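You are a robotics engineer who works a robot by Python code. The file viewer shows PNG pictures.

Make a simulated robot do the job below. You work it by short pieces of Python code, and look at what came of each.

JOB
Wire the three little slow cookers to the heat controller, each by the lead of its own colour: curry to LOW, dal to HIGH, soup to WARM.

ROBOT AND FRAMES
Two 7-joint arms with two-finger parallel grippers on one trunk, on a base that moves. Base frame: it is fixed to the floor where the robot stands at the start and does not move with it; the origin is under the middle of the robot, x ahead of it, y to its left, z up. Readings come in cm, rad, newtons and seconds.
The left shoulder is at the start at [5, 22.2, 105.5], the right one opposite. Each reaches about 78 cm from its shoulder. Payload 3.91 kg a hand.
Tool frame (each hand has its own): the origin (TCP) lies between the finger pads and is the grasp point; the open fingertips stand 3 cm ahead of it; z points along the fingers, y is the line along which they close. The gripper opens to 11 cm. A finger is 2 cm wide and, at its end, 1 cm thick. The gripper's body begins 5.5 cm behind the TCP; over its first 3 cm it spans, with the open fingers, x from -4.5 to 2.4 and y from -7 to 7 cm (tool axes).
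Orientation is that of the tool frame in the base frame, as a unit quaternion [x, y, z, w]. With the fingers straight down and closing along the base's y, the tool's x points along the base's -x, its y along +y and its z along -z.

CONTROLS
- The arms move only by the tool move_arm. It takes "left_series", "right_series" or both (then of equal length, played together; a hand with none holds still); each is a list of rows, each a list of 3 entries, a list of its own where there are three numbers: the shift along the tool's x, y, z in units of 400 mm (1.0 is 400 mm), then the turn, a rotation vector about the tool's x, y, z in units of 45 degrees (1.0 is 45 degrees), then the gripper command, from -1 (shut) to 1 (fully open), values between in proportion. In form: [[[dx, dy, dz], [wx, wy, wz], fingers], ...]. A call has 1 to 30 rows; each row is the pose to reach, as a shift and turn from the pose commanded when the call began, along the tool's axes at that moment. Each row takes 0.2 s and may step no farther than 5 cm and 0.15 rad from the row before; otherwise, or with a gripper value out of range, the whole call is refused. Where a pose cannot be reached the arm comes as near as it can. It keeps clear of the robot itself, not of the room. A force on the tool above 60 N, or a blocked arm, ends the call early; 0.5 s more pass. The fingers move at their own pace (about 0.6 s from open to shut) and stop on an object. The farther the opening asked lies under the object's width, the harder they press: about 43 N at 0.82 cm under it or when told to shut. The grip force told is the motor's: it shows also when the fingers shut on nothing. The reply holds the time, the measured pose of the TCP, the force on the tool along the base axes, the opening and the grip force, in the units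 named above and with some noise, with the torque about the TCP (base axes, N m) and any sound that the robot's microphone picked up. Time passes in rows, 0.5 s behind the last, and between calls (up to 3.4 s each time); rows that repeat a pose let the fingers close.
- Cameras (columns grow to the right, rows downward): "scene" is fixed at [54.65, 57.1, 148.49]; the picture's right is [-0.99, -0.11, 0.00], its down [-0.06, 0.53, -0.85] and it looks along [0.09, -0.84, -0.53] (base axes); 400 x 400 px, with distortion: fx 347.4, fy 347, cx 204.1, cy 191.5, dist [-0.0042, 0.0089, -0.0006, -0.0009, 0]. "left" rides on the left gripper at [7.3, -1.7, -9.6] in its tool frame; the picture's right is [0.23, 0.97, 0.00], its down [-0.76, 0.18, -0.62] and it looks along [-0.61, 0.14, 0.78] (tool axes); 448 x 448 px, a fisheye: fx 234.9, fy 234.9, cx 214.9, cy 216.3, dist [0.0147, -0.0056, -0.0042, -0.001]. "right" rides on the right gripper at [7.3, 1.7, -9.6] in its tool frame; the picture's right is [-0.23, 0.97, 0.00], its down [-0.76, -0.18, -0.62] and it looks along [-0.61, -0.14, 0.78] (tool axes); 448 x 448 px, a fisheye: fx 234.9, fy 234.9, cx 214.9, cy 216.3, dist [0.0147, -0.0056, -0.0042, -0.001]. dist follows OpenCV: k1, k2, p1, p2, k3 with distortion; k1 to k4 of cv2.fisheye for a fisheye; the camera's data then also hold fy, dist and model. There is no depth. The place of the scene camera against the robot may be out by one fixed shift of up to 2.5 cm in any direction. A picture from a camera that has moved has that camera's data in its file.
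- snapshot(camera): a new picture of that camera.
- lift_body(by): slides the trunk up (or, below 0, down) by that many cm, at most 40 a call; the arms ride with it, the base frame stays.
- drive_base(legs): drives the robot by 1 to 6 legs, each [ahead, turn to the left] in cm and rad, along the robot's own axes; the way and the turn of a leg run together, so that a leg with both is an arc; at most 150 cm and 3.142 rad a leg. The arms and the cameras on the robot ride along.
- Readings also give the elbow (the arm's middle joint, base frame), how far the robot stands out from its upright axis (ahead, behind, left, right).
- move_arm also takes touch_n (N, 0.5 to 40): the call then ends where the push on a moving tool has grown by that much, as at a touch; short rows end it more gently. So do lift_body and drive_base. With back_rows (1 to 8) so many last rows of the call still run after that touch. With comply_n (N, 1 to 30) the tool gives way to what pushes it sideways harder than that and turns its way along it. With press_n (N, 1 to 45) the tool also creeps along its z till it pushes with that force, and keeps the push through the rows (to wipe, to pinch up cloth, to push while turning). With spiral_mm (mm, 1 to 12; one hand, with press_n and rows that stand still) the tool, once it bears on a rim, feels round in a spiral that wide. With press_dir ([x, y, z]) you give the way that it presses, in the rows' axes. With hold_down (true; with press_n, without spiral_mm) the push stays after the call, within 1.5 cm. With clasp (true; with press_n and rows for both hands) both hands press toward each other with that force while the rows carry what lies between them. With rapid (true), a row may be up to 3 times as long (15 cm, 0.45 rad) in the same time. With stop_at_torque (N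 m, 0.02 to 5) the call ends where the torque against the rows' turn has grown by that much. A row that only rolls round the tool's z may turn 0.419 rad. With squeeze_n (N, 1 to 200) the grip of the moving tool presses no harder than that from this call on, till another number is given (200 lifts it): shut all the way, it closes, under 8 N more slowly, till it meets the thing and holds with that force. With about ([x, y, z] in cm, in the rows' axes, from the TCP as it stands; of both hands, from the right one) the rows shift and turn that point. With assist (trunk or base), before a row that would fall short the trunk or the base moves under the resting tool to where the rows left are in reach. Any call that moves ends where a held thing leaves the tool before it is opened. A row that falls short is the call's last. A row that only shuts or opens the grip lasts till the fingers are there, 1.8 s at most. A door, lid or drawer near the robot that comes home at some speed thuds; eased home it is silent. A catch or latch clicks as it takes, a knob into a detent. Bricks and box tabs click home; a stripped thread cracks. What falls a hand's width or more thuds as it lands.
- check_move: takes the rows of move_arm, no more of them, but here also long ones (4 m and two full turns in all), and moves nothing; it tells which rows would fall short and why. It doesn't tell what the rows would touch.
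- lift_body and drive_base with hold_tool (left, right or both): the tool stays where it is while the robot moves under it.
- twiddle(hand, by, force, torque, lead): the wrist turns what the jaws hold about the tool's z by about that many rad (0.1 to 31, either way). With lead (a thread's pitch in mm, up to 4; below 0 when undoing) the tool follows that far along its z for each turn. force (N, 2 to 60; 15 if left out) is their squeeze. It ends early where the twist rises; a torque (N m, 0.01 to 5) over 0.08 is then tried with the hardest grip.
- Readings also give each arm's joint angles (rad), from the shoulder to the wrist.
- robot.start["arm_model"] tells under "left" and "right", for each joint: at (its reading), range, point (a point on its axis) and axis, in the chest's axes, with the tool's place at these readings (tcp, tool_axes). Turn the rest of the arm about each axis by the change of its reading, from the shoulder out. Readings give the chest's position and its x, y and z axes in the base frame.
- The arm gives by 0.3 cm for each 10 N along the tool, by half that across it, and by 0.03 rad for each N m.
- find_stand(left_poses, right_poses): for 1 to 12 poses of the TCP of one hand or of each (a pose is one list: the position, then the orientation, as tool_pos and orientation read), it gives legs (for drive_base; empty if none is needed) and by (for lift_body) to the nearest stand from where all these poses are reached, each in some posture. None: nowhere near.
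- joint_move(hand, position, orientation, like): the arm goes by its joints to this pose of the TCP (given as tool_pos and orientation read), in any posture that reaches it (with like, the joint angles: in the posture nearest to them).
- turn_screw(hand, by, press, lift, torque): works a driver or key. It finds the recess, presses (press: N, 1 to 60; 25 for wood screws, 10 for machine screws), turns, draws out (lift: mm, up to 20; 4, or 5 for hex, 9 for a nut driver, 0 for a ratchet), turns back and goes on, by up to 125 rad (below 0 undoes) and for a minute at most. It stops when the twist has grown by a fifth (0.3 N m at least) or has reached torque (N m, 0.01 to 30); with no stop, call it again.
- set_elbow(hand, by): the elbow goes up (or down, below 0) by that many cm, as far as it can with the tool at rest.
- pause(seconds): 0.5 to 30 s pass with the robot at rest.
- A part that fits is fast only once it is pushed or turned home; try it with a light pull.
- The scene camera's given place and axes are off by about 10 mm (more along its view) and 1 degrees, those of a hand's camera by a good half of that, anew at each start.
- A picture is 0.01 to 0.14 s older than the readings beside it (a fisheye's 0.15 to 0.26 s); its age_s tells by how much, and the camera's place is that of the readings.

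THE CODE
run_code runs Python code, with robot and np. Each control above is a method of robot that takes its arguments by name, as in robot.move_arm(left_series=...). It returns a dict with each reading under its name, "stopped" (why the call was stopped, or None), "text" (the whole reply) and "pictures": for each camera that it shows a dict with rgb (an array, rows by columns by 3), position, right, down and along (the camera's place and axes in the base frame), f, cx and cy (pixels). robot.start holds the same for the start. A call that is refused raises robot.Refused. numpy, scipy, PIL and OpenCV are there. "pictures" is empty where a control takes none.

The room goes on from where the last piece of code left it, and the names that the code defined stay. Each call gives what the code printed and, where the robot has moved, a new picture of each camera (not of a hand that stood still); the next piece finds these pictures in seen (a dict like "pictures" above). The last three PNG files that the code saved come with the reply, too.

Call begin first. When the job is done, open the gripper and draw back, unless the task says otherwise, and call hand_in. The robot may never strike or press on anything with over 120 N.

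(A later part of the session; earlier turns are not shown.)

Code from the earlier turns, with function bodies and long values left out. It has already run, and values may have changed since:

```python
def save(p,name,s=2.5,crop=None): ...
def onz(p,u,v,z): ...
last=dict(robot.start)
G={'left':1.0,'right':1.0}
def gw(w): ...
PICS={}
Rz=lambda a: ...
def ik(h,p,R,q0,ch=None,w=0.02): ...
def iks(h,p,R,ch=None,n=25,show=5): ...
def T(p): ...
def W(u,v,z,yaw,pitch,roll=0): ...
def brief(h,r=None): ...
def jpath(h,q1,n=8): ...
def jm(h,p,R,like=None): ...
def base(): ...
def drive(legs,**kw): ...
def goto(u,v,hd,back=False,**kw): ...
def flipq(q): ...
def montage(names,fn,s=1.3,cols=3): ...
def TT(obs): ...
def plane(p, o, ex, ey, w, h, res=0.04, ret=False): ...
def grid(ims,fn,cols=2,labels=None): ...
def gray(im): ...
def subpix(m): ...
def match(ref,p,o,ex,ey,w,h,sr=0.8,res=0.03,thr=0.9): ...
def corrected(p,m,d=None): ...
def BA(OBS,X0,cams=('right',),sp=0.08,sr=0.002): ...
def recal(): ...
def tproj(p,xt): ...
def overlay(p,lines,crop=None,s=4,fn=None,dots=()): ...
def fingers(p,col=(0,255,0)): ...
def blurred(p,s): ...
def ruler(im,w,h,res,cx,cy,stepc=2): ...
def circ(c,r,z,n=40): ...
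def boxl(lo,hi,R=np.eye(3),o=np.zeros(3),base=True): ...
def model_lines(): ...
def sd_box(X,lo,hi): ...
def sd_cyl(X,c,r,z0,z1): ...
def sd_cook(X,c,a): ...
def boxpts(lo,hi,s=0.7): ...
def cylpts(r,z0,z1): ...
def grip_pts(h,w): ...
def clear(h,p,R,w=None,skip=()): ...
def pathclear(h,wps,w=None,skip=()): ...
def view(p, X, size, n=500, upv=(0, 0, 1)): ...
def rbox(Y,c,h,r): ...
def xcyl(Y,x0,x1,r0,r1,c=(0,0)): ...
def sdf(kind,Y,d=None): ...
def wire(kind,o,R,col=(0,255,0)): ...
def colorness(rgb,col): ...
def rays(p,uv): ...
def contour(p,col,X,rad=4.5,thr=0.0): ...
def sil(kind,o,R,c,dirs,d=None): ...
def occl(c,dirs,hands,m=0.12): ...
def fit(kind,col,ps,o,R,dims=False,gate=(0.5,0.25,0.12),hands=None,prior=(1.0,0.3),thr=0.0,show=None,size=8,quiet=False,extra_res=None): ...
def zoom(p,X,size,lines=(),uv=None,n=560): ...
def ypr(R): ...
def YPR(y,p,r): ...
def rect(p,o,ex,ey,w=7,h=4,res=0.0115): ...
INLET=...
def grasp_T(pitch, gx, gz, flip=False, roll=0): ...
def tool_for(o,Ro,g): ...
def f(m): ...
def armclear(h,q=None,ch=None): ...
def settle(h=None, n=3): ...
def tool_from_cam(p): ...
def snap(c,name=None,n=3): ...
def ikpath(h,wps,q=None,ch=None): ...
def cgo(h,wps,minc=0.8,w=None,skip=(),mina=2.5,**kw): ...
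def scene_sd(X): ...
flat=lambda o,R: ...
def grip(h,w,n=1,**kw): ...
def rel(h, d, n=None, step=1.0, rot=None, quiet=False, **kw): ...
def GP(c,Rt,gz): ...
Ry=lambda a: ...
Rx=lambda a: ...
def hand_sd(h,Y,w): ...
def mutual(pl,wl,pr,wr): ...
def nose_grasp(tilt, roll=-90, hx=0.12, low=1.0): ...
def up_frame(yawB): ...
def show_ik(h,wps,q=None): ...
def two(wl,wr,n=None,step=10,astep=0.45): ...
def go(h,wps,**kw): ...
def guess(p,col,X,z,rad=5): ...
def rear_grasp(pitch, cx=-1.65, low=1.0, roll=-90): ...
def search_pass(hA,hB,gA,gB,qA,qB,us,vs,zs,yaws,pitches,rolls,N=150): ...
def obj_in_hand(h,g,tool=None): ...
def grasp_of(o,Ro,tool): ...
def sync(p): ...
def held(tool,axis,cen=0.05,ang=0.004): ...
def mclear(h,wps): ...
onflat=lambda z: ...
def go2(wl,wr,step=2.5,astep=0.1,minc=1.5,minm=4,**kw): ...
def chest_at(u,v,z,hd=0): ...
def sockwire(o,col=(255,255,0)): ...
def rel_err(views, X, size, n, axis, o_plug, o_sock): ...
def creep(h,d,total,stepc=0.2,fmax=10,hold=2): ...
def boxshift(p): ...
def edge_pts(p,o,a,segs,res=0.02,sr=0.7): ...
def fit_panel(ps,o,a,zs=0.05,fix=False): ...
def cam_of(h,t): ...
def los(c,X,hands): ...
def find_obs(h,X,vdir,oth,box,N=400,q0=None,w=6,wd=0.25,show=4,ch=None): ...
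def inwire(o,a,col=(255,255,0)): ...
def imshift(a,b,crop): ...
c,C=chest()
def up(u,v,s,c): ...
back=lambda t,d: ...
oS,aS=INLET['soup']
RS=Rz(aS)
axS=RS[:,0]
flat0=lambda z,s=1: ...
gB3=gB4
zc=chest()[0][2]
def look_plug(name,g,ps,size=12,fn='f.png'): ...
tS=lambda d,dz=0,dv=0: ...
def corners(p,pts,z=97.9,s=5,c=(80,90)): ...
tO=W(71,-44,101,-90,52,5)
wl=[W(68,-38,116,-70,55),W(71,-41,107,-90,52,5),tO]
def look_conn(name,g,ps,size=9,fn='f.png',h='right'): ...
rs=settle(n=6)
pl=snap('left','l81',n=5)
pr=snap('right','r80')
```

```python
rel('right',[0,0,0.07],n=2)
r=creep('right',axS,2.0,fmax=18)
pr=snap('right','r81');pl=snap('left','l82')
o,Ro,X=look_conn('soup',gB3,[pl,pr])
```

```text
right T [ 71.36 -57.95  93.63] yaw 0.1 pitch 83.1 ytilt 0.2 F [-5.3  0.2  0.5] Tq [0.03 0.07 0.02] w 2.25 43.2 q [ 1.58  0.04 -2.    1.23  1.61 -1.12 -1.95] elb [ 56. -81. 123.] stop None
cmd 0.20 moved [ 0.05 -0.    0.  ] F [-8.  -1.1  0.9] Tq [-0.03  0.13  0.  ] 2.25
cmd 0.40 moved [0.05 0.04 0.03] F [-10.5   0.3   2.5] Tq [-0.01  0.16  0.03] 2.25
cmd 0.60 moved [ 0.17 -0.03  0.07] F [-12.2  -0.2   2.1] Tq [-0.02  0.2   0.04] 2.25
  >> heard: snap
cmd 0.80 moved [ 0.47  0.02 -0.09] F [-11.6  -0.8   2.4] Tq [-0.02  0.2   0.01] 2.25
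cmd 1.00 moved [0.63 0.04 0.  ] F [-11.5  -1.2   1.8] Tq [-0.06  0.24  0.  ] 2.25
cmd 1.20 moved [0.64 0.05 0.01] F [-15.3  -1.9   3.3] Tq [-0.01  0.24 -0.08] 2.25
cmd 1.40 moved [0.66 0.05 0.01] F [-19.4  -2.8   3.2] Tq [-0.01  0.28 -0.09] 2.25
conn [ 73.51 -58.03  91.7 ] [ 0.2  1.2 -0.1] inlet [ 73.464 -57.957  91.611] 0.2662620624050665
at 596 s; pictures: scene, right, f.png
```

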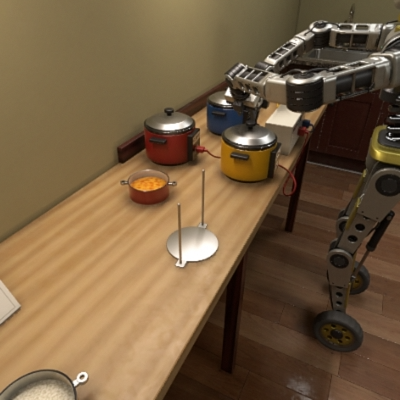

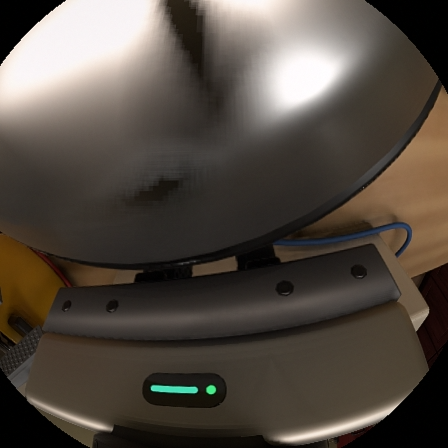

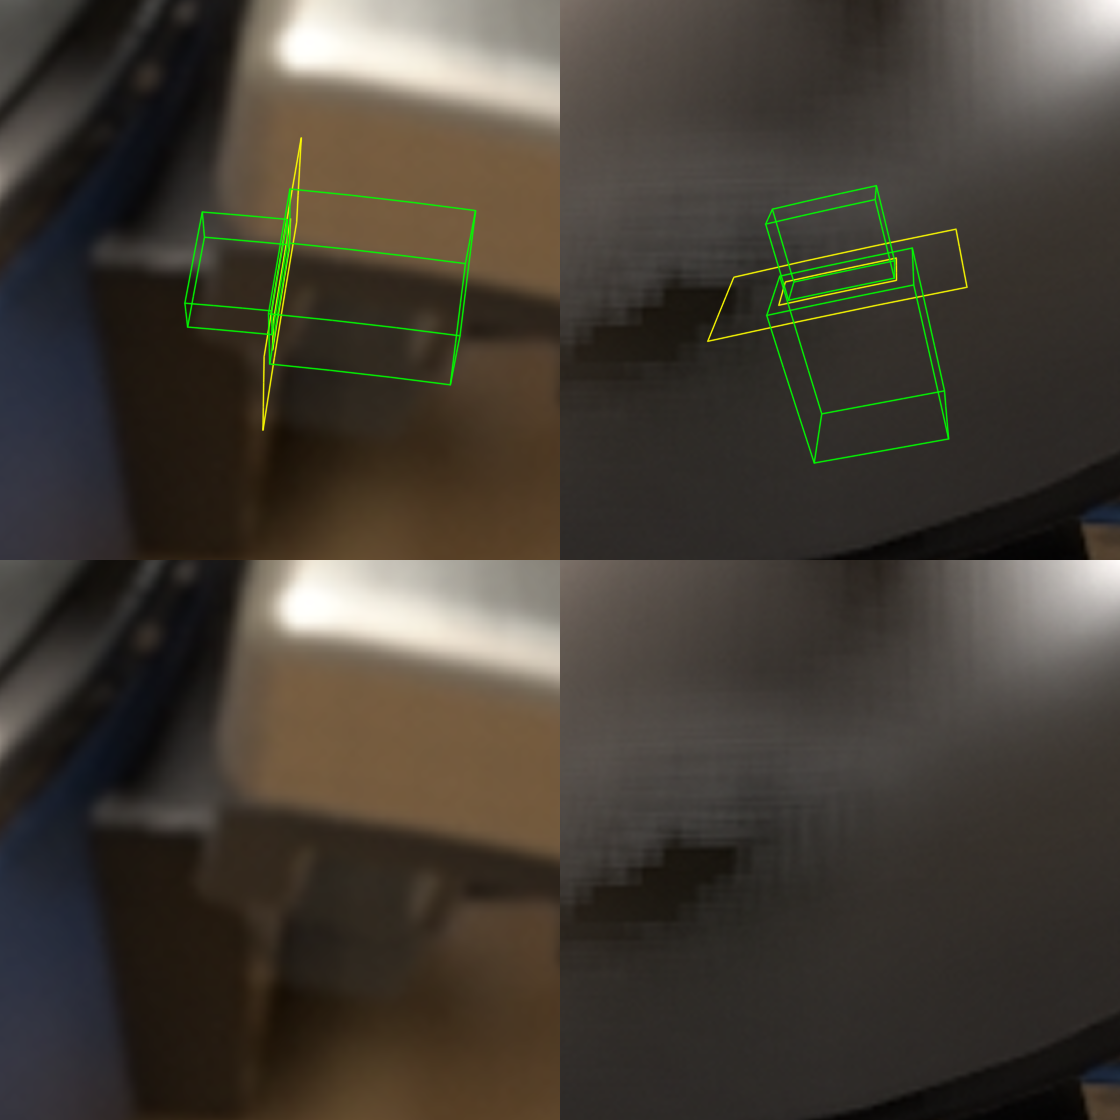

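```python
rel('right',[-0.7,0,0],n=3)
grip('right',3.2,n=2);brief('right')
rel('right',[-0.5,0,0.3],n=2,touch_n=4)
rel('right',[0,0,5],step=0.6,touch_n=4)
rel('right',[-1,-2,9],step=1.5)
settle(n=1)
pr=snap('right','r82');pl=snap('left','l83')
L=wire('conn',oS,RS)
grid([zoom(p,oS+[-1,0,0],10,L) for p in(pl,pr)]+[zoom(p,oS+[-1,0,0],10) for p in(pl,pr)],'f.png',2)
```

```text
right T [ 71.99 -57.91  93.62] yaw 0.1 pitch 83.3 ytilt -0.0 F [-6.3 -0.1  3.3] Tq [-0.04  0.21  0.01] w 2.25 42.5 q [ 1.56  0.04 -1.99  1.19  1.61 -1.13 -1.98] elb [ 56. -81. 123.] stop None
right T [ 71.93 -57.85  93.75] yaw 0.1 pitch 82.8 ytilt -0.1 F [ 0.1 -0.6  0. ] Tq [ 0.   -0.01  0.02] w 3.16 0.1 q [ 1.57  0.04 -1.99  1.2   1.6  -1.13 -1.97] elb [ 56. -81. 123.] stop None
right T [ 71.77 -57.94  93.97] yaw 0.1 pitch 82.8 ytilt -0.1 F [ 1.  -0.3 -0.5] Tq [ 0.02 -0.02 -0.01] w 3.16 0.1 q [ 1.57  0.04 -1.99  1.22  1.6  -1.13 -1.96] elb [ 56. -81. 123.] stop None
right T [ 71.8  -58.01  98.92] yaw 0.1 pitch 82.9 ytilt -0.2 F [-0.9 -0.   0.1] Tq [ 0.03 -0.01  0.  ] w 3.16 0.0 q [ 1.66  0.08 -1.92  1.28  1.64 -1.22 -1.96] elb [ 56. -82. 126.] stop None
right T [ 70.62 -59.99 107.95] yaw 0.2 pitch 82.7 ytilt -0.2 F [0.7 0.1 0.2] Tq [ 0.01 -0.01 -0.03] w 3.16 0.2 q [ 1.84  0.18 -1.86  1.41  1.76 -1.34 -1.96] elb [ 55. -85. 131.] stop None
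at 604 s; pictures: scene, right, f.png
```

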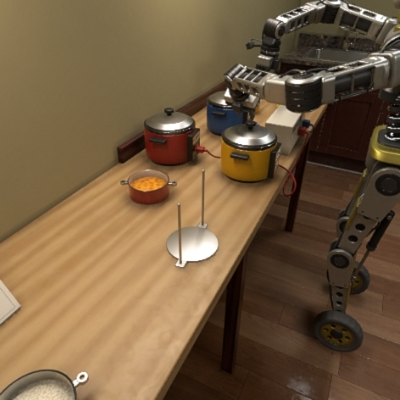

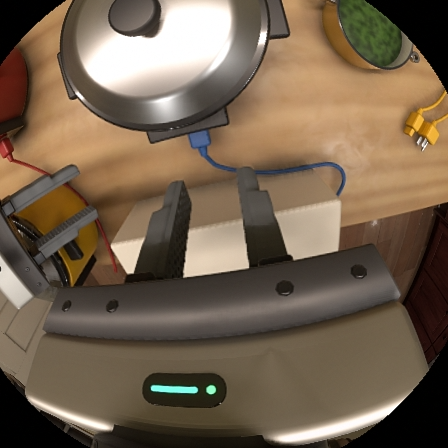

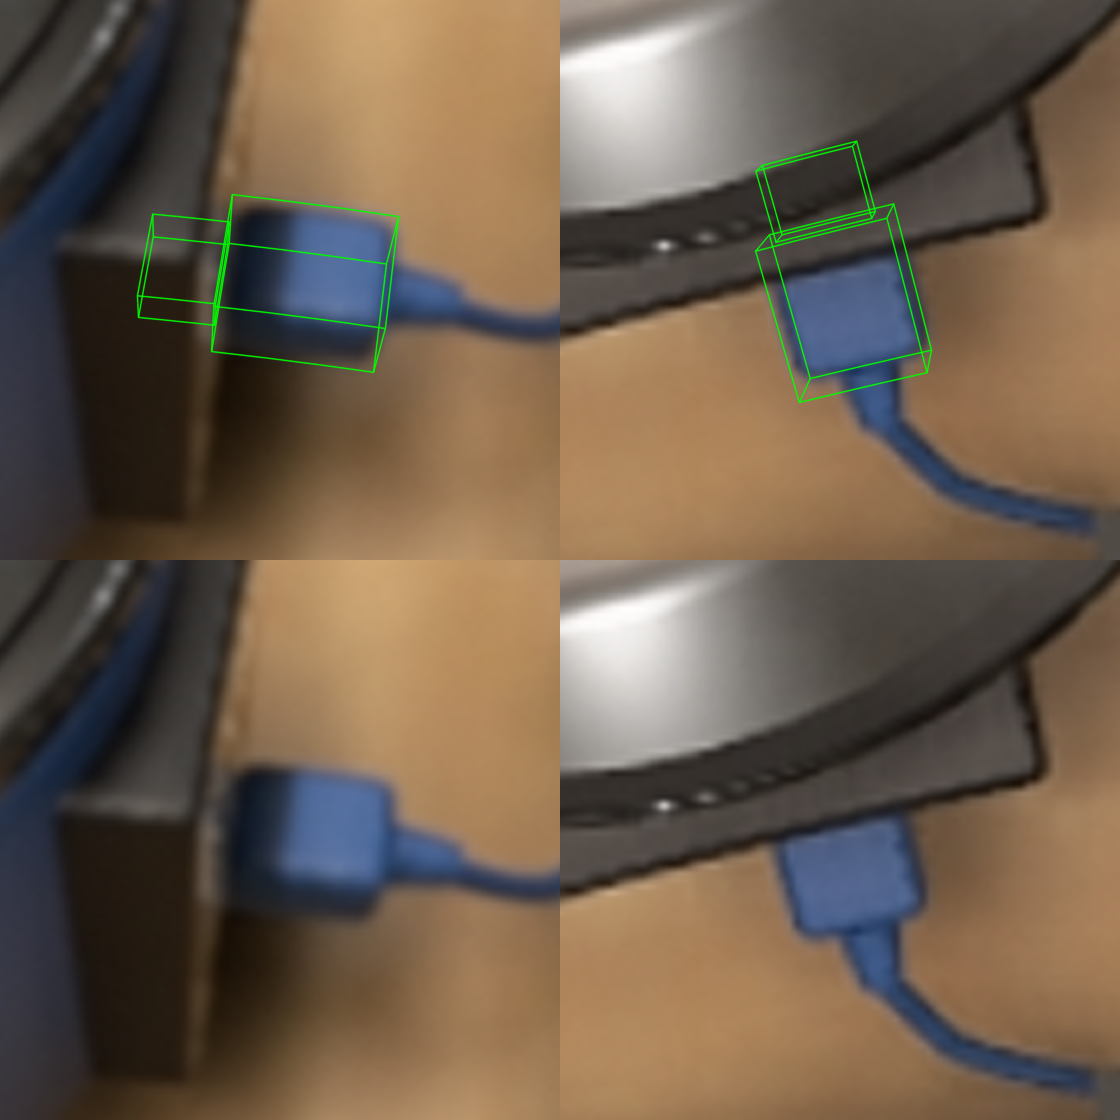

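```python
cgo('left',[W(71,-41,108,-90,52,5),W(66,-38,120,-50,50)],step=1.5)
yc,Ryc=fit('conn','y',[PICS['r76'],PICS['r74']],[68.4,-90.1,88.15],YPR(141,0,90),thr=0.0,extra_res=onflat(88.15))
yp,Ryp=fit('plug','y',[PICS['r76'],PICS['r74']],[66.5,-93.75,88.3],YPR(140,0,90),thr=0.0,extra_res=onflat(88.3))
grid([zoom(p,(yc+yp)/2+[1,-1,0],12,wire('conn',yc,Ryc)+wire('plug',yp,Ryp)) for p in(PICS['r76'],PICS['r74'])],'f.png',2)
print(Ryc.T@(yp-yc))
gC=rear_grasp(40,-0.4,low=0.9)
tC=tool_for(yc,Ryc,gC);print(T(tC[0]),clear('right',*tC,w=2.4)[:4])
for b in [(25,-90,0),(25,-105,0),(26,-115,20),(30,-125,40),(35,-135,55)]:
    print(b);iks('right',*tC,ch=chest_at(b[0],b[1],zc,b[2]),n=20,show=3)
```

```text
left T [ 65.95 -37.98 120.32] yaw -50.2 pitch 49.9 ytilt 0.0 F [ 0.9 -0.3  0. ] Tq [ 0.01 -0.01 -0.01] w 4.02 0.1 q [ 1.67  1.25 -1.3   2.04 -1.35  1.18 -0.05] elb [ 38. -10. 126.] stop None
conn o [ 68.69 -90.24  88.2 ] ypr [138.9   0.   90. ] n [127, 64] med res 0.038 
plug o [ 66.74 -93.82  88.48] ypr [139.4   0.   90. ] n [131, 68] med res 0.029 
[-0.89   0.278 -3.973]
[ 71.203 -92.44   89.997] [(0.3, 'fing', 'table'), (0.32, 'body', 'ytin'), (3.08, 'motor', 'table'), (4.1, 'fing', 'ytin')]
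(25, -90, 0)
0.45 [ 1.229  0.079 -1.791  0.536 -0.742  1.56  -2.117] [  15.282 -125.733  113.834]
0.40 [ 1.167  0.086 -1.554  0.536 -0.973  1.608 -2.075] [  14.749 -125.688  112.547]
0.34 [ 1.106  0.078 -1.324  0.536 -1.195  1.664 -2.046] [  14.292 -125.331  111.323]
(25, -105, 0)
(26, -115, 20)
0.16 [ 1.125 -0.177 -1.09   0.197 -1.332  1.46  -1.906] [  15.966 -132.285  112.586]
0.16 [ 1.1   -0.195 -0.771  0.197 -1.655  1.493 -1.903] [  15.837 -132.117  112.394]
0.16 [ 1.141 -0.17  -1.26   0.197 -1.158  1.444 -1.912] [  16.035 -132.343  112.71 ]
(30, -125, 40)
0.72 [ 1.172  0.314 -1.613  0.875 -0.804  0.998 -1.587] [  24.487 -144.778  112.921]
0.72 [ 1.128  0.314 -1.511  0.875 -0.91   1.03  -1.555] [  24.087 -144.912  111.971]
0.70 [ 1.035  0.299 -1.286  0.875 -1.132  1.109 -1.499] [  23.063 -144.882  109.926]
(35, -135, 55)
0.82 [ 1.09   0.42  -1.441  0.957 -0.986  0.87  -1.378] [  29.128 -148.472  111.532]
0.81 [ 1.046  0.413 -1.342  0.957 -1.084  0.906 -1.35 ] [  28.672 -148.579  110.582]
0.79 [ 0.97   0.39  -1.167  0.957 -1.25   0.976 -1.313] [  27.729 -148.57   108.928]
at 608 s; pictures: scene, left, f.png
```

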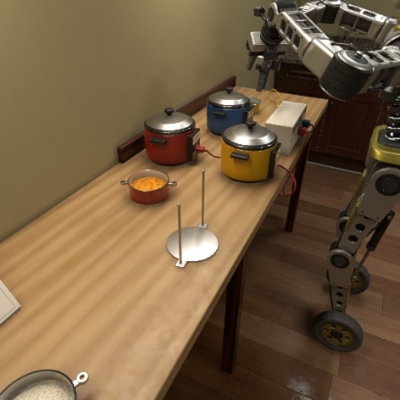

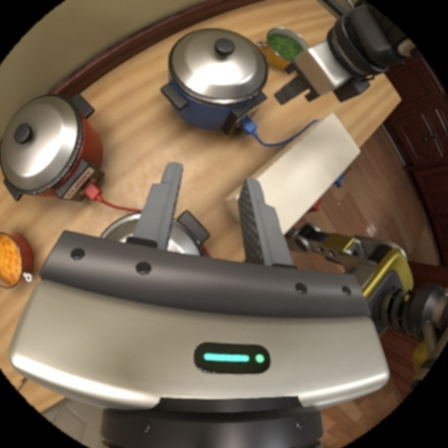

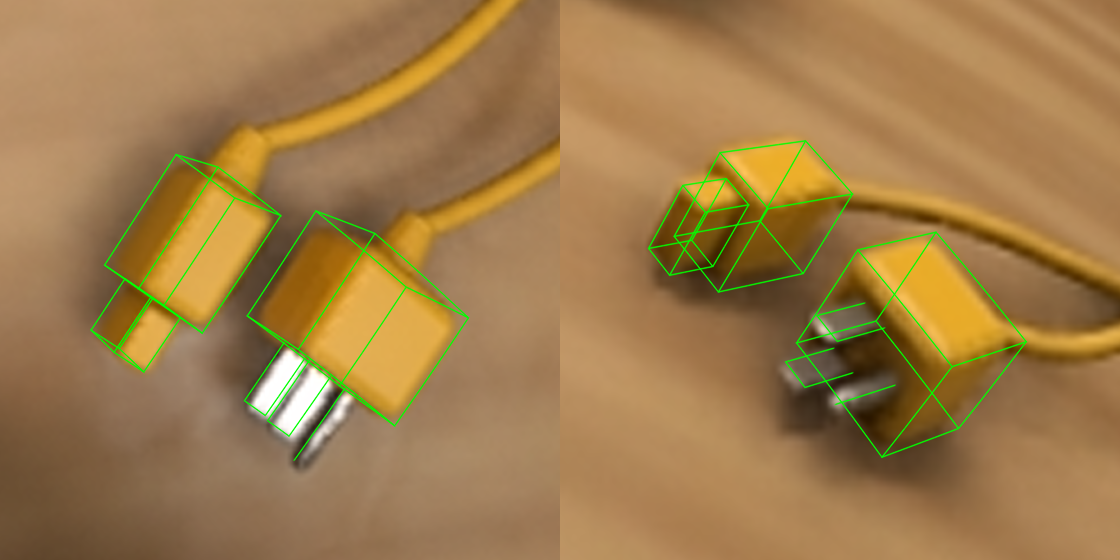

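```python
oD,aD=INLET['dal'];RD=Rz(aD);axD=RD[:,0]
for pit in (45,50,55):
    gC=rear_grasp(pit,-0.45,low=0.9);tC=tool_for(yc,Ryc,gC)
    print('pitch',pit,clear('right',*tC,w=2.4)[:3]);print('   dal left',clear('right',*tool_for(oD,RD,gC),w=1.6)[:4]);print('   dal right',clear('right',*tool_for(oD,RD@Rx(180),gC),w=1.6)[:4])
gC=rear_grasp(50,-0.45,low=0.9);tC=tool_for(yc,Ryc,gC)
for b in [(27,-80,0),(27,-90,0),(27,-95,15),(27,-105,25),(26,-100,35)]:
    print(b);iks('right',*tC,ch=chest_at(b[0],b[1],zc,b[2]),n=20,show=2)
for b in [(0,0,0),(5,10,0),(0,-10,0)]:
    print('dal',b);iks('right',*tool_for(oD,RD,gC),ch=chest_at(b[0],b[1],zc,b[2]),n=20,show=4)
```

```text
pitch 45 [(0.3, 'fing', 'table'), (0.76, 'body', 'ytin'), (3.84, 'motor', 'table')]
   dal left [(0.44, 'fing', 'dal'), (2.21, 'fing', 'table'), (3.38, 'body', 'table'), (5.28, 'cam', 'table')]
   dal right [(0.43, 'fing', 'dal'), (1.2, 'cam', 'table'), (2.2, 'fing', 'table'), (2.52, 'body', 'table')]
pitch 50 [(0.3, 'fing', 'table'), (1.33, 'body', 'ytin'), (4.22, 'fing', 'ytin')]
   dal left [(0.44, 'fing', 'dal'), (2.2, 'fing', 'table'), (2.77, 'body', 'table'), (5.02, 'cam', 'table')]
   dal right [(0.44, 'fing', 'dal'), (1.2, 'cam', 'table'), (1.87, 'body', 'table'), (2.04, 'cam', 'box')]
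pitch 55 [(0.3, 'fing', 'table'), (1.86, 'body', 'ytin'), (4.37, 'fing', 'ytin')]
   dal left [(0.44, 'fing', 'dal'), (2.12, 'body', 'table'), (2.2, 'fing', 'table'), (5.0, 'cam', 'table')]
   dal right [(0.44, 'fing', 'dal'), (0.97, 'cam', 'box'), (1.2, 'body', 'table'), (1.2, 'cam', 'table')]
(27, -80, 0)
0.66 [ 1.358  0.478 -1.906  1.098 -0.844  1.338 -2.03 ] [  15.277 -127.444  117.827]
0.57 [ 1.231  0.502 -1.654  1.098 -1.047  1.434 -1.959] [  14.058 -127.588  115.06 ]
(27, -90, 0)
0.60 [ 1.184  0.266 -1.564  0.997 -1.134  1.412 -1.815] [  14.452 -131.265  113.231]
0.56 [ 1.15   0.264 -1.493  0.997  1.945 -1.443  1.34 ] [  14.158 -131.118  112.441]
(27, -95, 15)
0.82 [ 1.264  0.561 -1.741  1.292 -0.981  1.153 -1.685] [  18.811 -137.448  116.   ]
0.77 [ 1.298  0.555 -1.798  1.292 -0.935  1.129 -1.704] [  19.118 -137.344  116.709]
(27, -105, 25)
0.85 [ 1.106  0.546 -1.472  1.279  1.949 -1.162  1.668] [  20.504 -141.338  112.564]
0.84 [ 1.105  0.546 -1.47   1.279 -1.194  1.164 -1.473] [  20.493 -141.337  112.538]
(26, -100, 35)
0.91 [ 0.986  0.958 -1.393  1.545 -1.164  1.1   -1.497] [  21.36  -141.473  114.205]
0.87 [ 0.919  0.949 -1.296  1.545  1.93  -1.138  1.662] [  20.877 -141.45   113.206]
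dal (0, 0, 0)
0.54 [ 0.173  0.137 -0.505  1.419  1.755  1.287  0.066] [  2.304 -27.862  95.368]
0.51 [ 0.156  0.105 -0.46   1.419  1.715  1.25   0.06 ] [  2.198 -26.896  95.189]
0.49 [ 0.15   0.092 -0.442  1.419  1.699  1.236  0.058] [  2.167 -26.514  95.129]
0.38 [ 0.105 -0.026 -0.289  1.419  1.554  1.105  0.05 ] [  2.152 -23.063  94.865]
dal (5, 10, 0)
0.77 [-0.021  0.418 -0.419  1.649  1.904  1.235  0.119] [  2.376 -25.995  96.675]
0.59 [-0.094  0.186 -0.165  1.649  1.709  0.993  0.055] [  2.605 -19.531  94.876]
0.24 [-0.093 -0.16   0.171  1.649  1.374  0.636  0.069] [  5.949 -10.533  94.747]
0.23 [-0.091 -0.17   0.181  1.649  1.362  0.625  0.073] [  6.097 -10.291  94.788]
dal (0, -10, 0)
0.21 [ 0.187 -0.187 -0.438  1.237  1.46   1.29   0.088] [  2.467 -28.491  95.997]
0.20 [ 0.182 -0.198 -0.421  1.237  1.442  1.277  0.089] [  2.431 -28.155  96.029]
0.13 [ 0.155 -0.267 -0.321  1.237  1.333  1.202  0.104] [  2.325 -26.204  96.327]
0.12 [ 0.606  0.182 -1.282  1.237 -0.849 -1.838 -2.884] [  8.566 -41.237 100.218]
at 608 s; pictures: none, as the robot has not moved
```

```python
cgo('right',[W(66,-72,120,10,70)])
pt,Rt=W(68,-76,121,40,60)
q,e=ik('right',pt,Rt,flipq(last['right_joint angles']),w=0.05);print(q.round(2),e)
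jpath('right',q)
cgo('left',[W(62,-34,124,-10,50)])
```

```text
right T [ 66.01 -71.66 119.78] yaw 9.6 pitch 69.9 ytilt 0.3 F [-0.1  0.8 -0.8] Tq [ 0.02 -0.02  0.01] w 3.16 0.1 q [ 2.12  0.67 -1.76  1.92  1.71 -1.41 -2.08] elb [ 47. -99. 136.] stop None
[ 2.02  0.95 -1.67  1.93 -1.38  1.23  0.3 ] 0.00012696449437500865
0.00 tcp [ 66. -72. 120.] wr [ 60. -73. 138.] elb [ 48. -99. 136.]
0.14 tcp [ 74. -69. 126.] wr [ 60. -74. 138.] elb [  47. -100.  136.]
0.29 tcp [ 76. -66. 134.] wr [ 60. -75. 138.] elb [  47. -101.  135.]
0.43 tcp [ 73. -63. 139.] wr [ 60. -77. 138.] elb [  46. -102.  135.]
0.57 tcp [ 68. -60. 139.] wr [ 60. -78. 138.] elb [  45. -102.  134.]
0.71 tcp [ 64. -61. 133.] wr [ 61. -79. 138.] elb [  45. -103.  133.]
0.86 tcp [ 65. -66. 126.] wr [ 61. -81. 138.] elb [  44. -104.  133.]
1.00 tcp [ 68. -76. 121.] wr [ 61. -82. 137.] elb [  44. -105.  132.]
left T [ 61.88 -33.85 124.1 ] yaw -10.1 pitch 49.8 ytilt -0.0 F [-0.2  0.3  0.8] Tq [-0.01  0.03  0.  ] w 4.02 0.1 q [ 1.85  1.32 -1.27  2.3  -1.66  1.47  0.83] elb [ 36.  -9. 128.] stop None
at 612 s; pictures: scene, right, left
```

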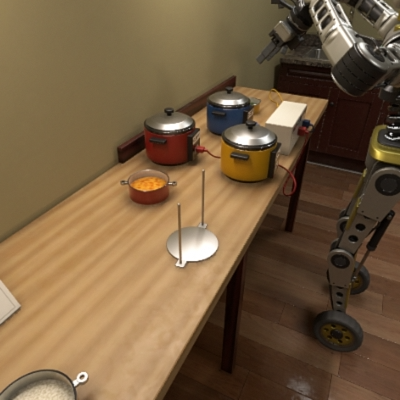

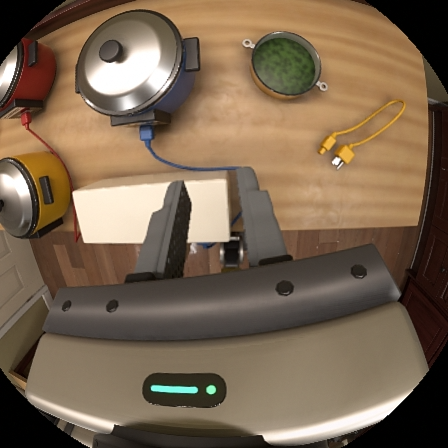

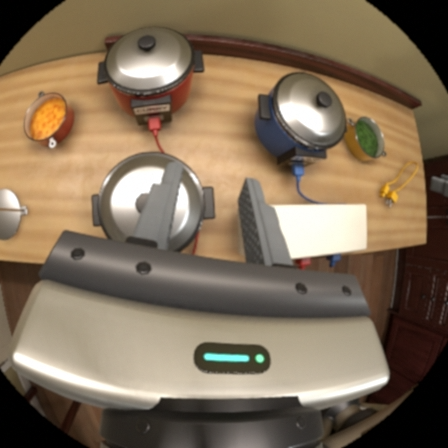

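```python
jm('right',pt,Rt,q)
drive([[-17,0]])
goto(5,-96,10)
u0,v0,h0=base()
drive([[(26-u0)/np.cos(np.radians(h0)),0]])
settle(n=2);brief('left');brief('right')
pl=snap('left','l84');pr=snap('right','r83')
```

```text
right T [ 67.95 -76.09 121.04] yaw 40.0 pitch 60.0 ytilt -0.1 F [-1.1 -0.2  0.2] Tq [-0.03  0.01  0.  ] w 3.16 0.1 q [ 2.    0.94 -1.64  1.92 -1.39  1.24  0.31] elb [  44. -105.  132.] stop None
stop None
robot u,v,hd [  4.6 -59.3] -0.5 chest [  4.6 -59.3 124.1] out [50.3, 29.3, 56.9, 51.4] [-48.3, -0.1]
legs -88.96556578218845 36.73870651816671 99.33695617327658
stop None
robot u,v,hd [  4.7 -96.5] 11.4 chest [  4.9 -96.6 124.1] out [50.4, 29.3, 57.0, 51.4] [-48.3, -0.1]
stop None
robot u,v,hd [ 26.3 -92.2] 11.3 chest [ 26.3 -92.3 124.1] out [50.4, 29.3, 56.9, 51.4] [-48.3, -0.1]
left T [ 60.63 -59.14 123.87] yaw 1.4 pitch 49.8 ytilt -0.0 F [ 0.1 -0.7  0. ] Tq [-0.02 -0.02  0.  ] w 4.02 0.0 q [ 1.88  1.32 -1.3   2.3  -1.65  1.46  0.83] elb [ 30. -40. 128.] stop None
right T [ 75.11 -99.26 121.03] yaw 51.5 pitch 60.0 ytilt 0.1 F [-0.1  0.1  0.8] Tq [-0.01  0.02  0.  ] w 3.16 0.0 q [ 2.    0.94 -1.64  1.92 -1.39  1.24  0.31] elb [  57. -132.  132.] stop None
at 632 s; pictures: scene, right, left
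```

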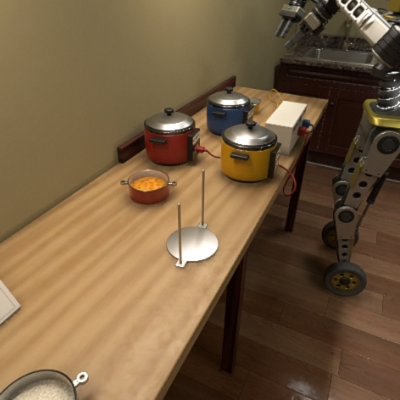

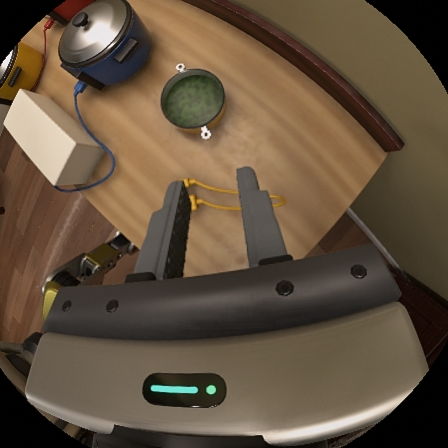

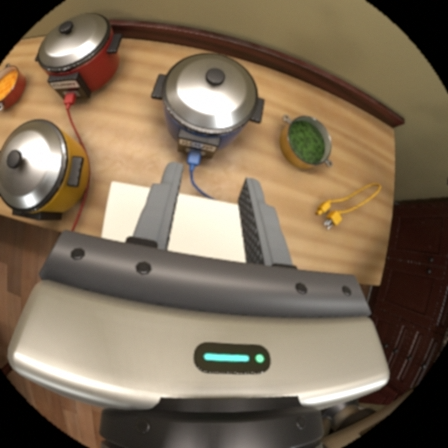

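```python
print('ear',TT([(pr,206,134),(pl,331,164)]),TT([(pr,181,67),(pl,286,118)]))
gC=rear_grasp(50,-0.45,low=0.9);tC=tool_for(yc,Ryc,gC)
wps=[W(73,-96,110,100,55),(tC[0]+[0,0,11],tC[1]),(tC[0]+[0,0,4],tC[1])]
show_ik('right',wps+[tC]);print(pathclear('right',wps),mclear('right',wps))
G['right']=gw(2.4)
cgo('right',wps,g=gw(2.4))
settle(n=2)
pr=snap('right','r84')
yc,Ryc=fit('conn','y',[pr],yc,Ryc,thr=0.0,extra_res=onflat(88.15))
yp,Ryp=fit('plug','y',[pr],yp,Ryp,thr=0.0,extra_res=onflat(88.3))
grid([zoom(pr,(yc+yp)/2+[1,-1,0],12,wire('conn',yc,Ryc)+wire('plug',yp,Ryp))],'f.png',1)
```

```text
ear (array([ 79.64, -89.24,  91.61]), [1.4, 1.1]) (array([ 87.34, -76.19,  91.04]), [1.1, 0.9])
right err 0.00 min margin 0.58 arm (11.4, 'ytin') end [ 1.2   0.52 -1.62  1.22 -1.06  1.27 -1.72]
[(4.3, 'fing', 'table'), (5.19, 'body', 'ytin'), (5.19, 'fing', 'ytin')] (29.49, 'fing', 'cam')
right T [ 70.93 -92.1   94.32] yaw 138.8 pitch 49.8 ytilt -0.1 F [ 0.1 -0.1  0.6] Tq [ 0.02  0.01 -0.01] w 2.38 0.0 q [ 1.28  0.56 -1.62  1.31 -1.04  1.3  -1.65] elb [  63. -122.  117.] stop None
conn o [ 68.57 -89.95  88.15] ypr [140.1   0.   90. ] n [117] med res 0.005 
plug o [ 66.56 -93.57  88.3 ] ypr [142.2   0.   90. ] n [39] med res 0.000
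at 637 s; pictures: scene, right, f.png
```

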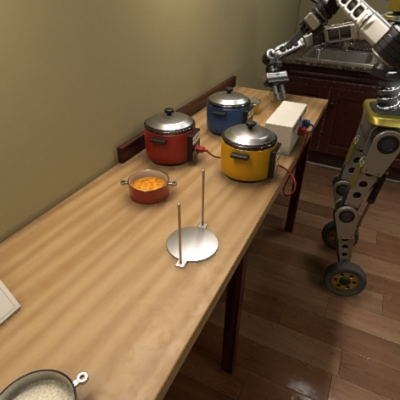

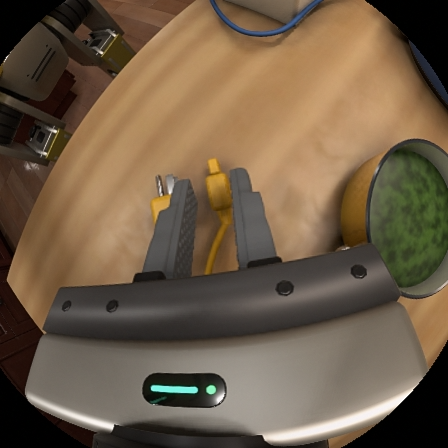

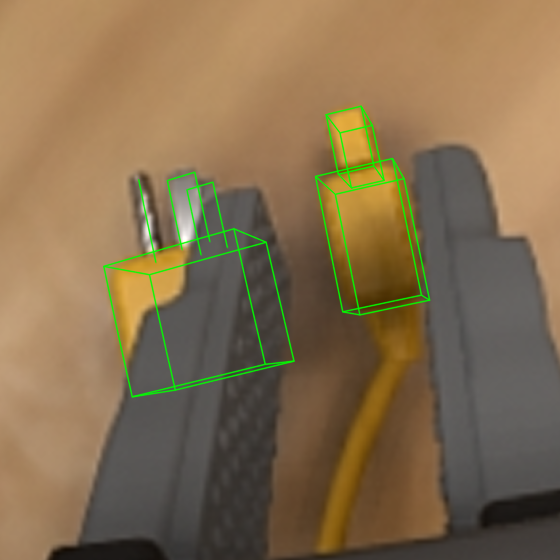

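```python
sync(pr);Ryc=YPR(139.6,0,90);tC=tool_for(yc,Ryc,gC)
go('right',[(tC[0]+[0,0,2.8],tC[1]),tC],step=0.35,touch_n=3)
pr=snap('right','r85')
grip('right',0,n=2);brief('right')
pr=snap('right','r86')
hh=held(pr['tool'],2)
o,Ro=fit('conn','y',[pr],yc,Ryc,thr=0.0,gate=(0.4,0.2,0.12),prior=(0.3,0.1),extra_res=lambda o,R:np.r_[hh(o,R),np.full(20,(o[2]-88.15)/0.05)],show='f.png')
gC1=grasp_of(o,Ro,pr['tool']);print(gC[0],gC1[0],obj_in_hand('right',gC,pr['tool'])[0])
```

```text
>> stopped in row 13 (right hand): the force on the tool changed by as much as was asked; the commanded pose now lies on the row's line, as far along as the tool got
right T [ 70.74 -92.01  90.33] yaw 139.9 pitch 50.0 ytilt -0.0 F [-0.  -0.4  0. ] Tq [ 0.03 -0.03 -0.02] w 2.38 0.1 q [ 1.21  0.51 -1.63  1.22 -1.06  1.27 -1.73] elb [  63. -121.  114.] stop stopped in row 13 (right hand): the force on the tool changed by as much as was asked; the commanded pose now lies on the row's line, as far along as the tool got
right T [ 70.77 -92.01  90.32] yaw 139.9 pitch 50.0 ytilt -0.0 F [-1.1 -0.3  2.5] Tq [0.02 0.02 0.  ] w 1.57 43.3 q [ 1.2   0.51 -1.62  1.22 -1.06  1.27 -1.73] elb [  63. -121.  114.] stop None
conn o [ 68.71 -89.82  88.14] ypr [139.8  -2.2  89.9] n [107] med res 0.007 
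[-3.144  2.041  0.   ] [-3.185  2.419 -0.053] [ 68.778 -89.941  88.4  ]
at 641 s; pictures: scene, right, f.png
```

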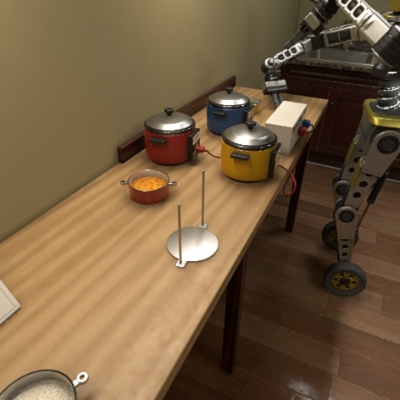

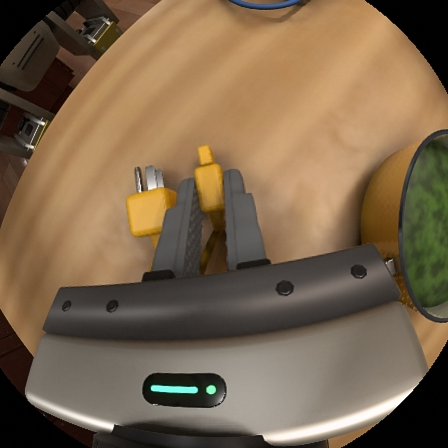

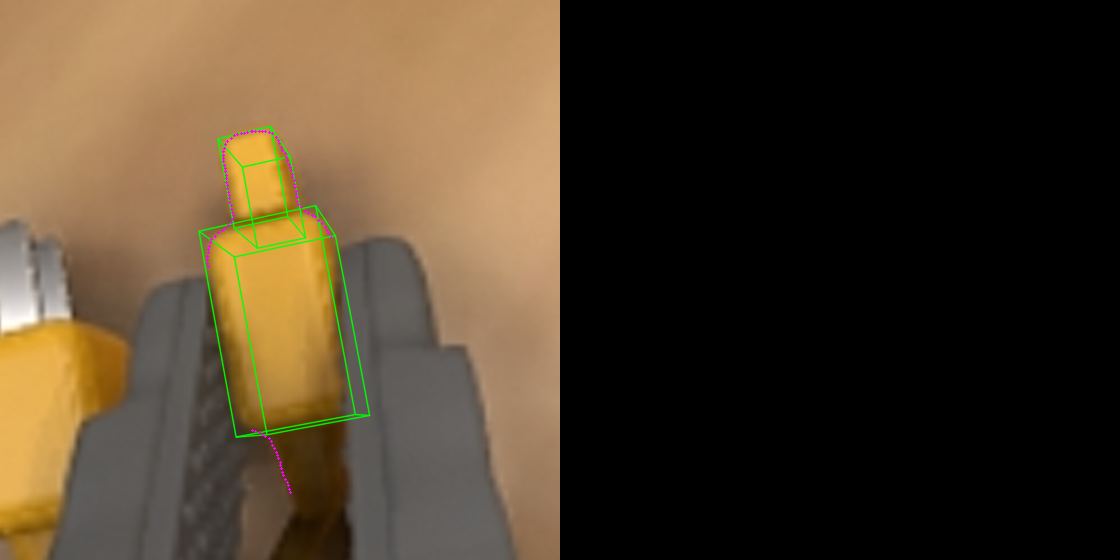

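```python
o,Ro=fit('conn','y',[pr],yc,Ryc,thr=0.0,gate=(0.4,0.2,0.12),prior=(0.3,0.1),extra_res=lambda o,R:np.r_[hh(o,R),onflat(88.15)(o,R)])
gC1=grasp_of(o,Ro,pr['tool']);print(gC1[0])
rel('right',[0,0,4],step=0.6,touch_n=5)
cgo('left',[W(56,-76,118,-35,50)])
C=lambda u,v,z,y,r=90:tool_for([u,v,z],YPR(y,0,r),gC1)
wps=[C(73,-90,96,125),C(79,-95,97,95)]
show_ik('right',wps+[C(84,-103,97,55),C(84,-110,97,15)]);print(mclear('right',wps))
cgo('right',wps,step=1.2,astep=0.07)
pl=snap('left','l85');pr=snap('right','r87')
```

```text
conn o [ 68.73 -89.83  88.14] ypr [139.8  -0.   90. ] n [107] med res 0.008 
[-3.254  2.296 -0.06 ]
right T [ 70.86 -92.    94.31] yaw 139.9 pitch 50.0 ytilt -0.0 F [ 0.5  0.3 -0.5] Tq [ 0.02  0.03 -0.01] w 1.57 43.0 q [ 1.27  0.56 -1.6   1.31 -1.05  1.31 -1.65] elb [  63. -122.  116.] stop None
CHECK: left hand would fall short: row 2 (row 2: joint 4 at its end (1 is at the shoulder); short by 3.9 cm and 0.122 rad; the last pose is in reach with the trunk moved by -5.0 cm; with assist the robot looks for a place from which the rows are in reach)
Traceback (most recent call last):
  File "code156", line 4, in <module>
    cgo('left',[W(56,-76,118,-35,50)])
    ~~~^^^^^^^^^^^^^^^^^^^^^^^^^^^^^^^
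  File "code41", line 15, in cgo
    if not ok(h,wps): raise RuntimeError('not in reach')
                      ^^^^^^^^^^^^^^^^^^^^^^^^^^^^^^^^^^
RuntimeError: not in reach
at 644 s; pictures: scene, right
```

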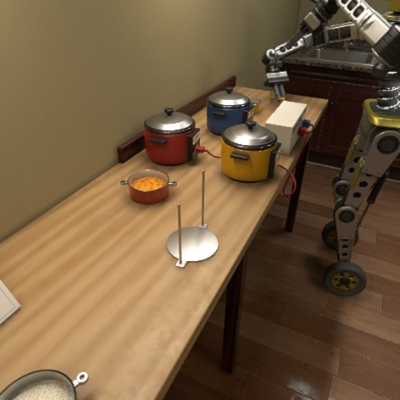

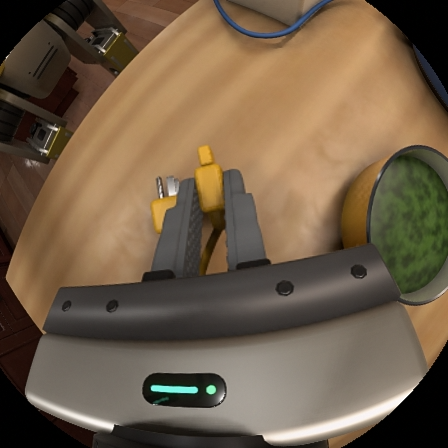

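```python
cgo('left',[W(64,-74,118,-45,55)])
C=lambda u,v,z,y,r=90:tool_for([u,v,z],YPR(y,0,r),gC1)
wps=[C(73,-90,96,125),C(79,-95,97,95)]
show_ik('right',wps+[C(84,-103,97,55),C(84,-110,97,15)]);print(mclear('right',wps))
cgo('right',wps,step=1.2,astep=0.07)
pl=snap('left','l85');pr=snap('right','r87')
```

```text
left T [ 63.97 -74.03 118.11] yaw -44.8 pitch 55.1 ytilt 0.1 F [-0.8  0.5  0.5] Tq [-0.01 -0.    0.  ] w 4.02 0.0 q [ 1.7   0.96 -1.36  2.17 -1.48  1.2   0.28] elb [ 41. -43. 127.] stop None
right err 0.00 min margin 0.47 arm (17.0, 'ytin') end [ 1.29  1.19 -1.6   2.   -2.4   0.91  1.04]
(16.82, 'fing', 'cam')
right T [ 79.27 -98.16  99.4 ] yaw 95.2 pitch 49.6 ytilt -0.0 F [ 0.  -0.3 -0.7] Tq [ 0.02  0.02 -0.01] w 1.58 43.2 q [ 1.36  0.86 -1.6   1.48 -1.07  0.96 -1.09] elb [  60. -130.  120.] stop None
at 649 s; pictures: scene, right, left
```

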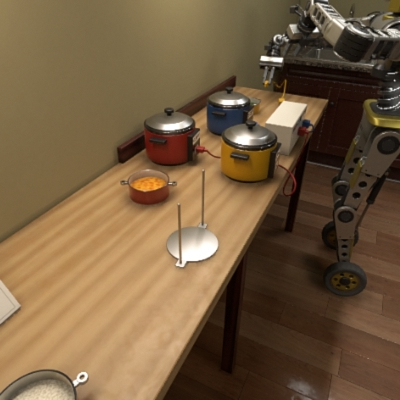

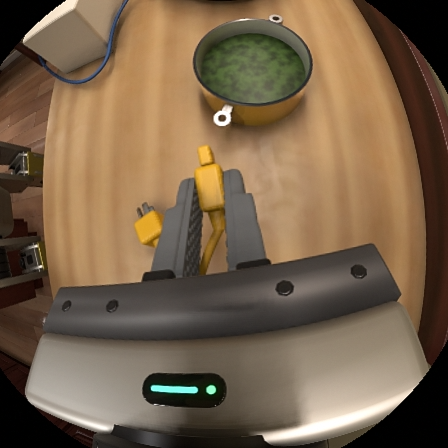

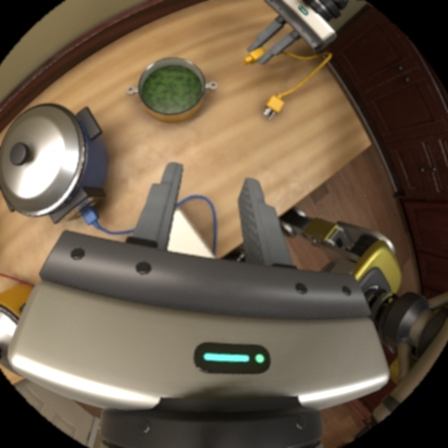

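```python
print(T(onz(pl,270,112,88.3)),T(onz(pl,281,97,88.3)))
wps=[C(84,-102,97,55),C(85,-108,97,20)]
cgo('right',wps,step=1.2,astep=0.07)
pl=snap('left','l86');pr=snap('right','r88')
```

```text
[ 70.121 -97.066  88.3  ] [  71.782 -101.407   88.3  ]
right T [  81.85 -109.11   99.23] yaw 19.9 pitch 49.7 ytilt 0.4 F [-1.1  0.1 -0.8] Tq [ 0.01 -0.01  0.02] w 1.58 42.8 q [ 1.41  1.14 -1.74  1.95 -2.36  0.83  0.99] elb [  54. -136.  122.] stop None
at 654 s; pictures: scene, right
```

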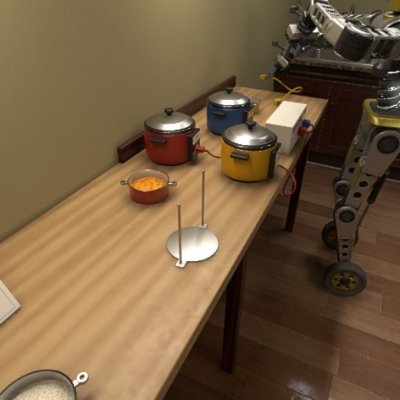

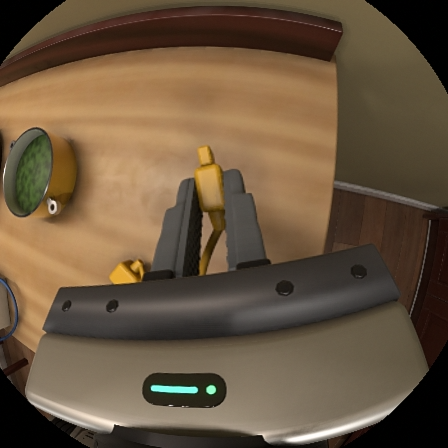

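```python
save(pl,'a.png',4,(180,0,420,200));save(pr,'b.png',6,(80,220,200,310))
```

```text
at 654 s; pictures: a.png, b.png
```

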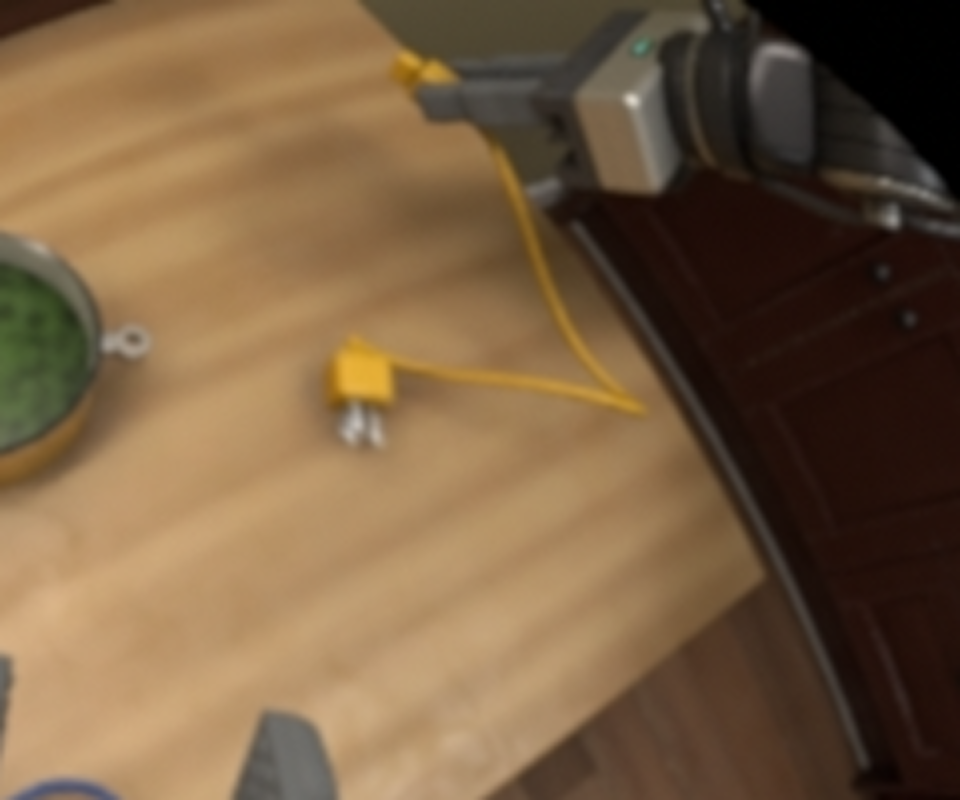

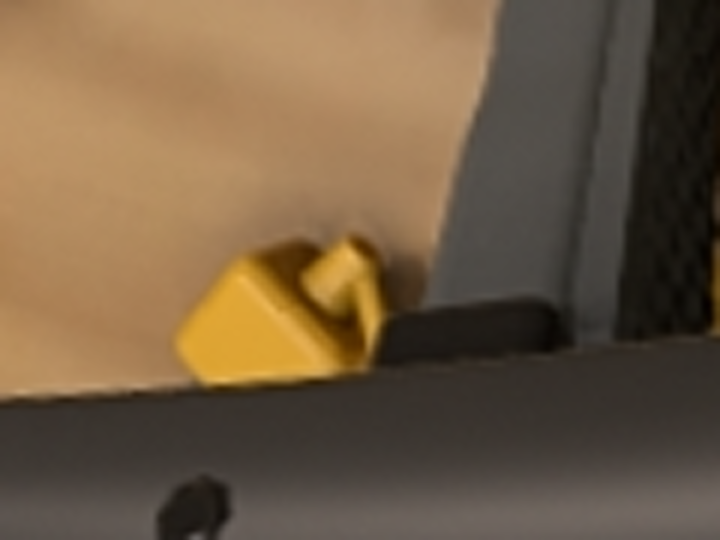

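```python
def plug2d(p,nose,tail,s=1,c=(0,0)):
    a=T(onz(p,*up(*nose,s,c),88.3));b=T(onz(p,*up(*tail,s,c),88.3));d=a-b;print(a.round(1),b.round(1),'yaw %.0f'%np.degrees(np.arctan2(d[1],d[0])));return a,np.degrees(np.arctan2(d[1],d[0]))
plug2d(pl,(362,410),(355,342),4,(180,0))
wps=[C(74,-116,96,20)]
cgo('right',wps,step=0.8,astep=0.07)
pl=snap('left','l87');pr=snap('right','r89')
save(pl,'a.png',4,(200,20,440,220))
```

```text
[ 71.9 -98.4  88.3] [  75.3 -100.5   88.3] yaw 148
right T [  70.86 -116.95   98.29] yaw 19.9 pitch 50.2 ytilt 0.4 F [0.3 1.  0.1] Tq [-0.02 -0.04  0.04] w 1.59 42.9 q [ 1.28  1.59 -1.76  2.31 -2.51  0.72  0.98] elb [  43. -142.  124.] stop None
at 658 s; pictures: scene, right, a.png
```

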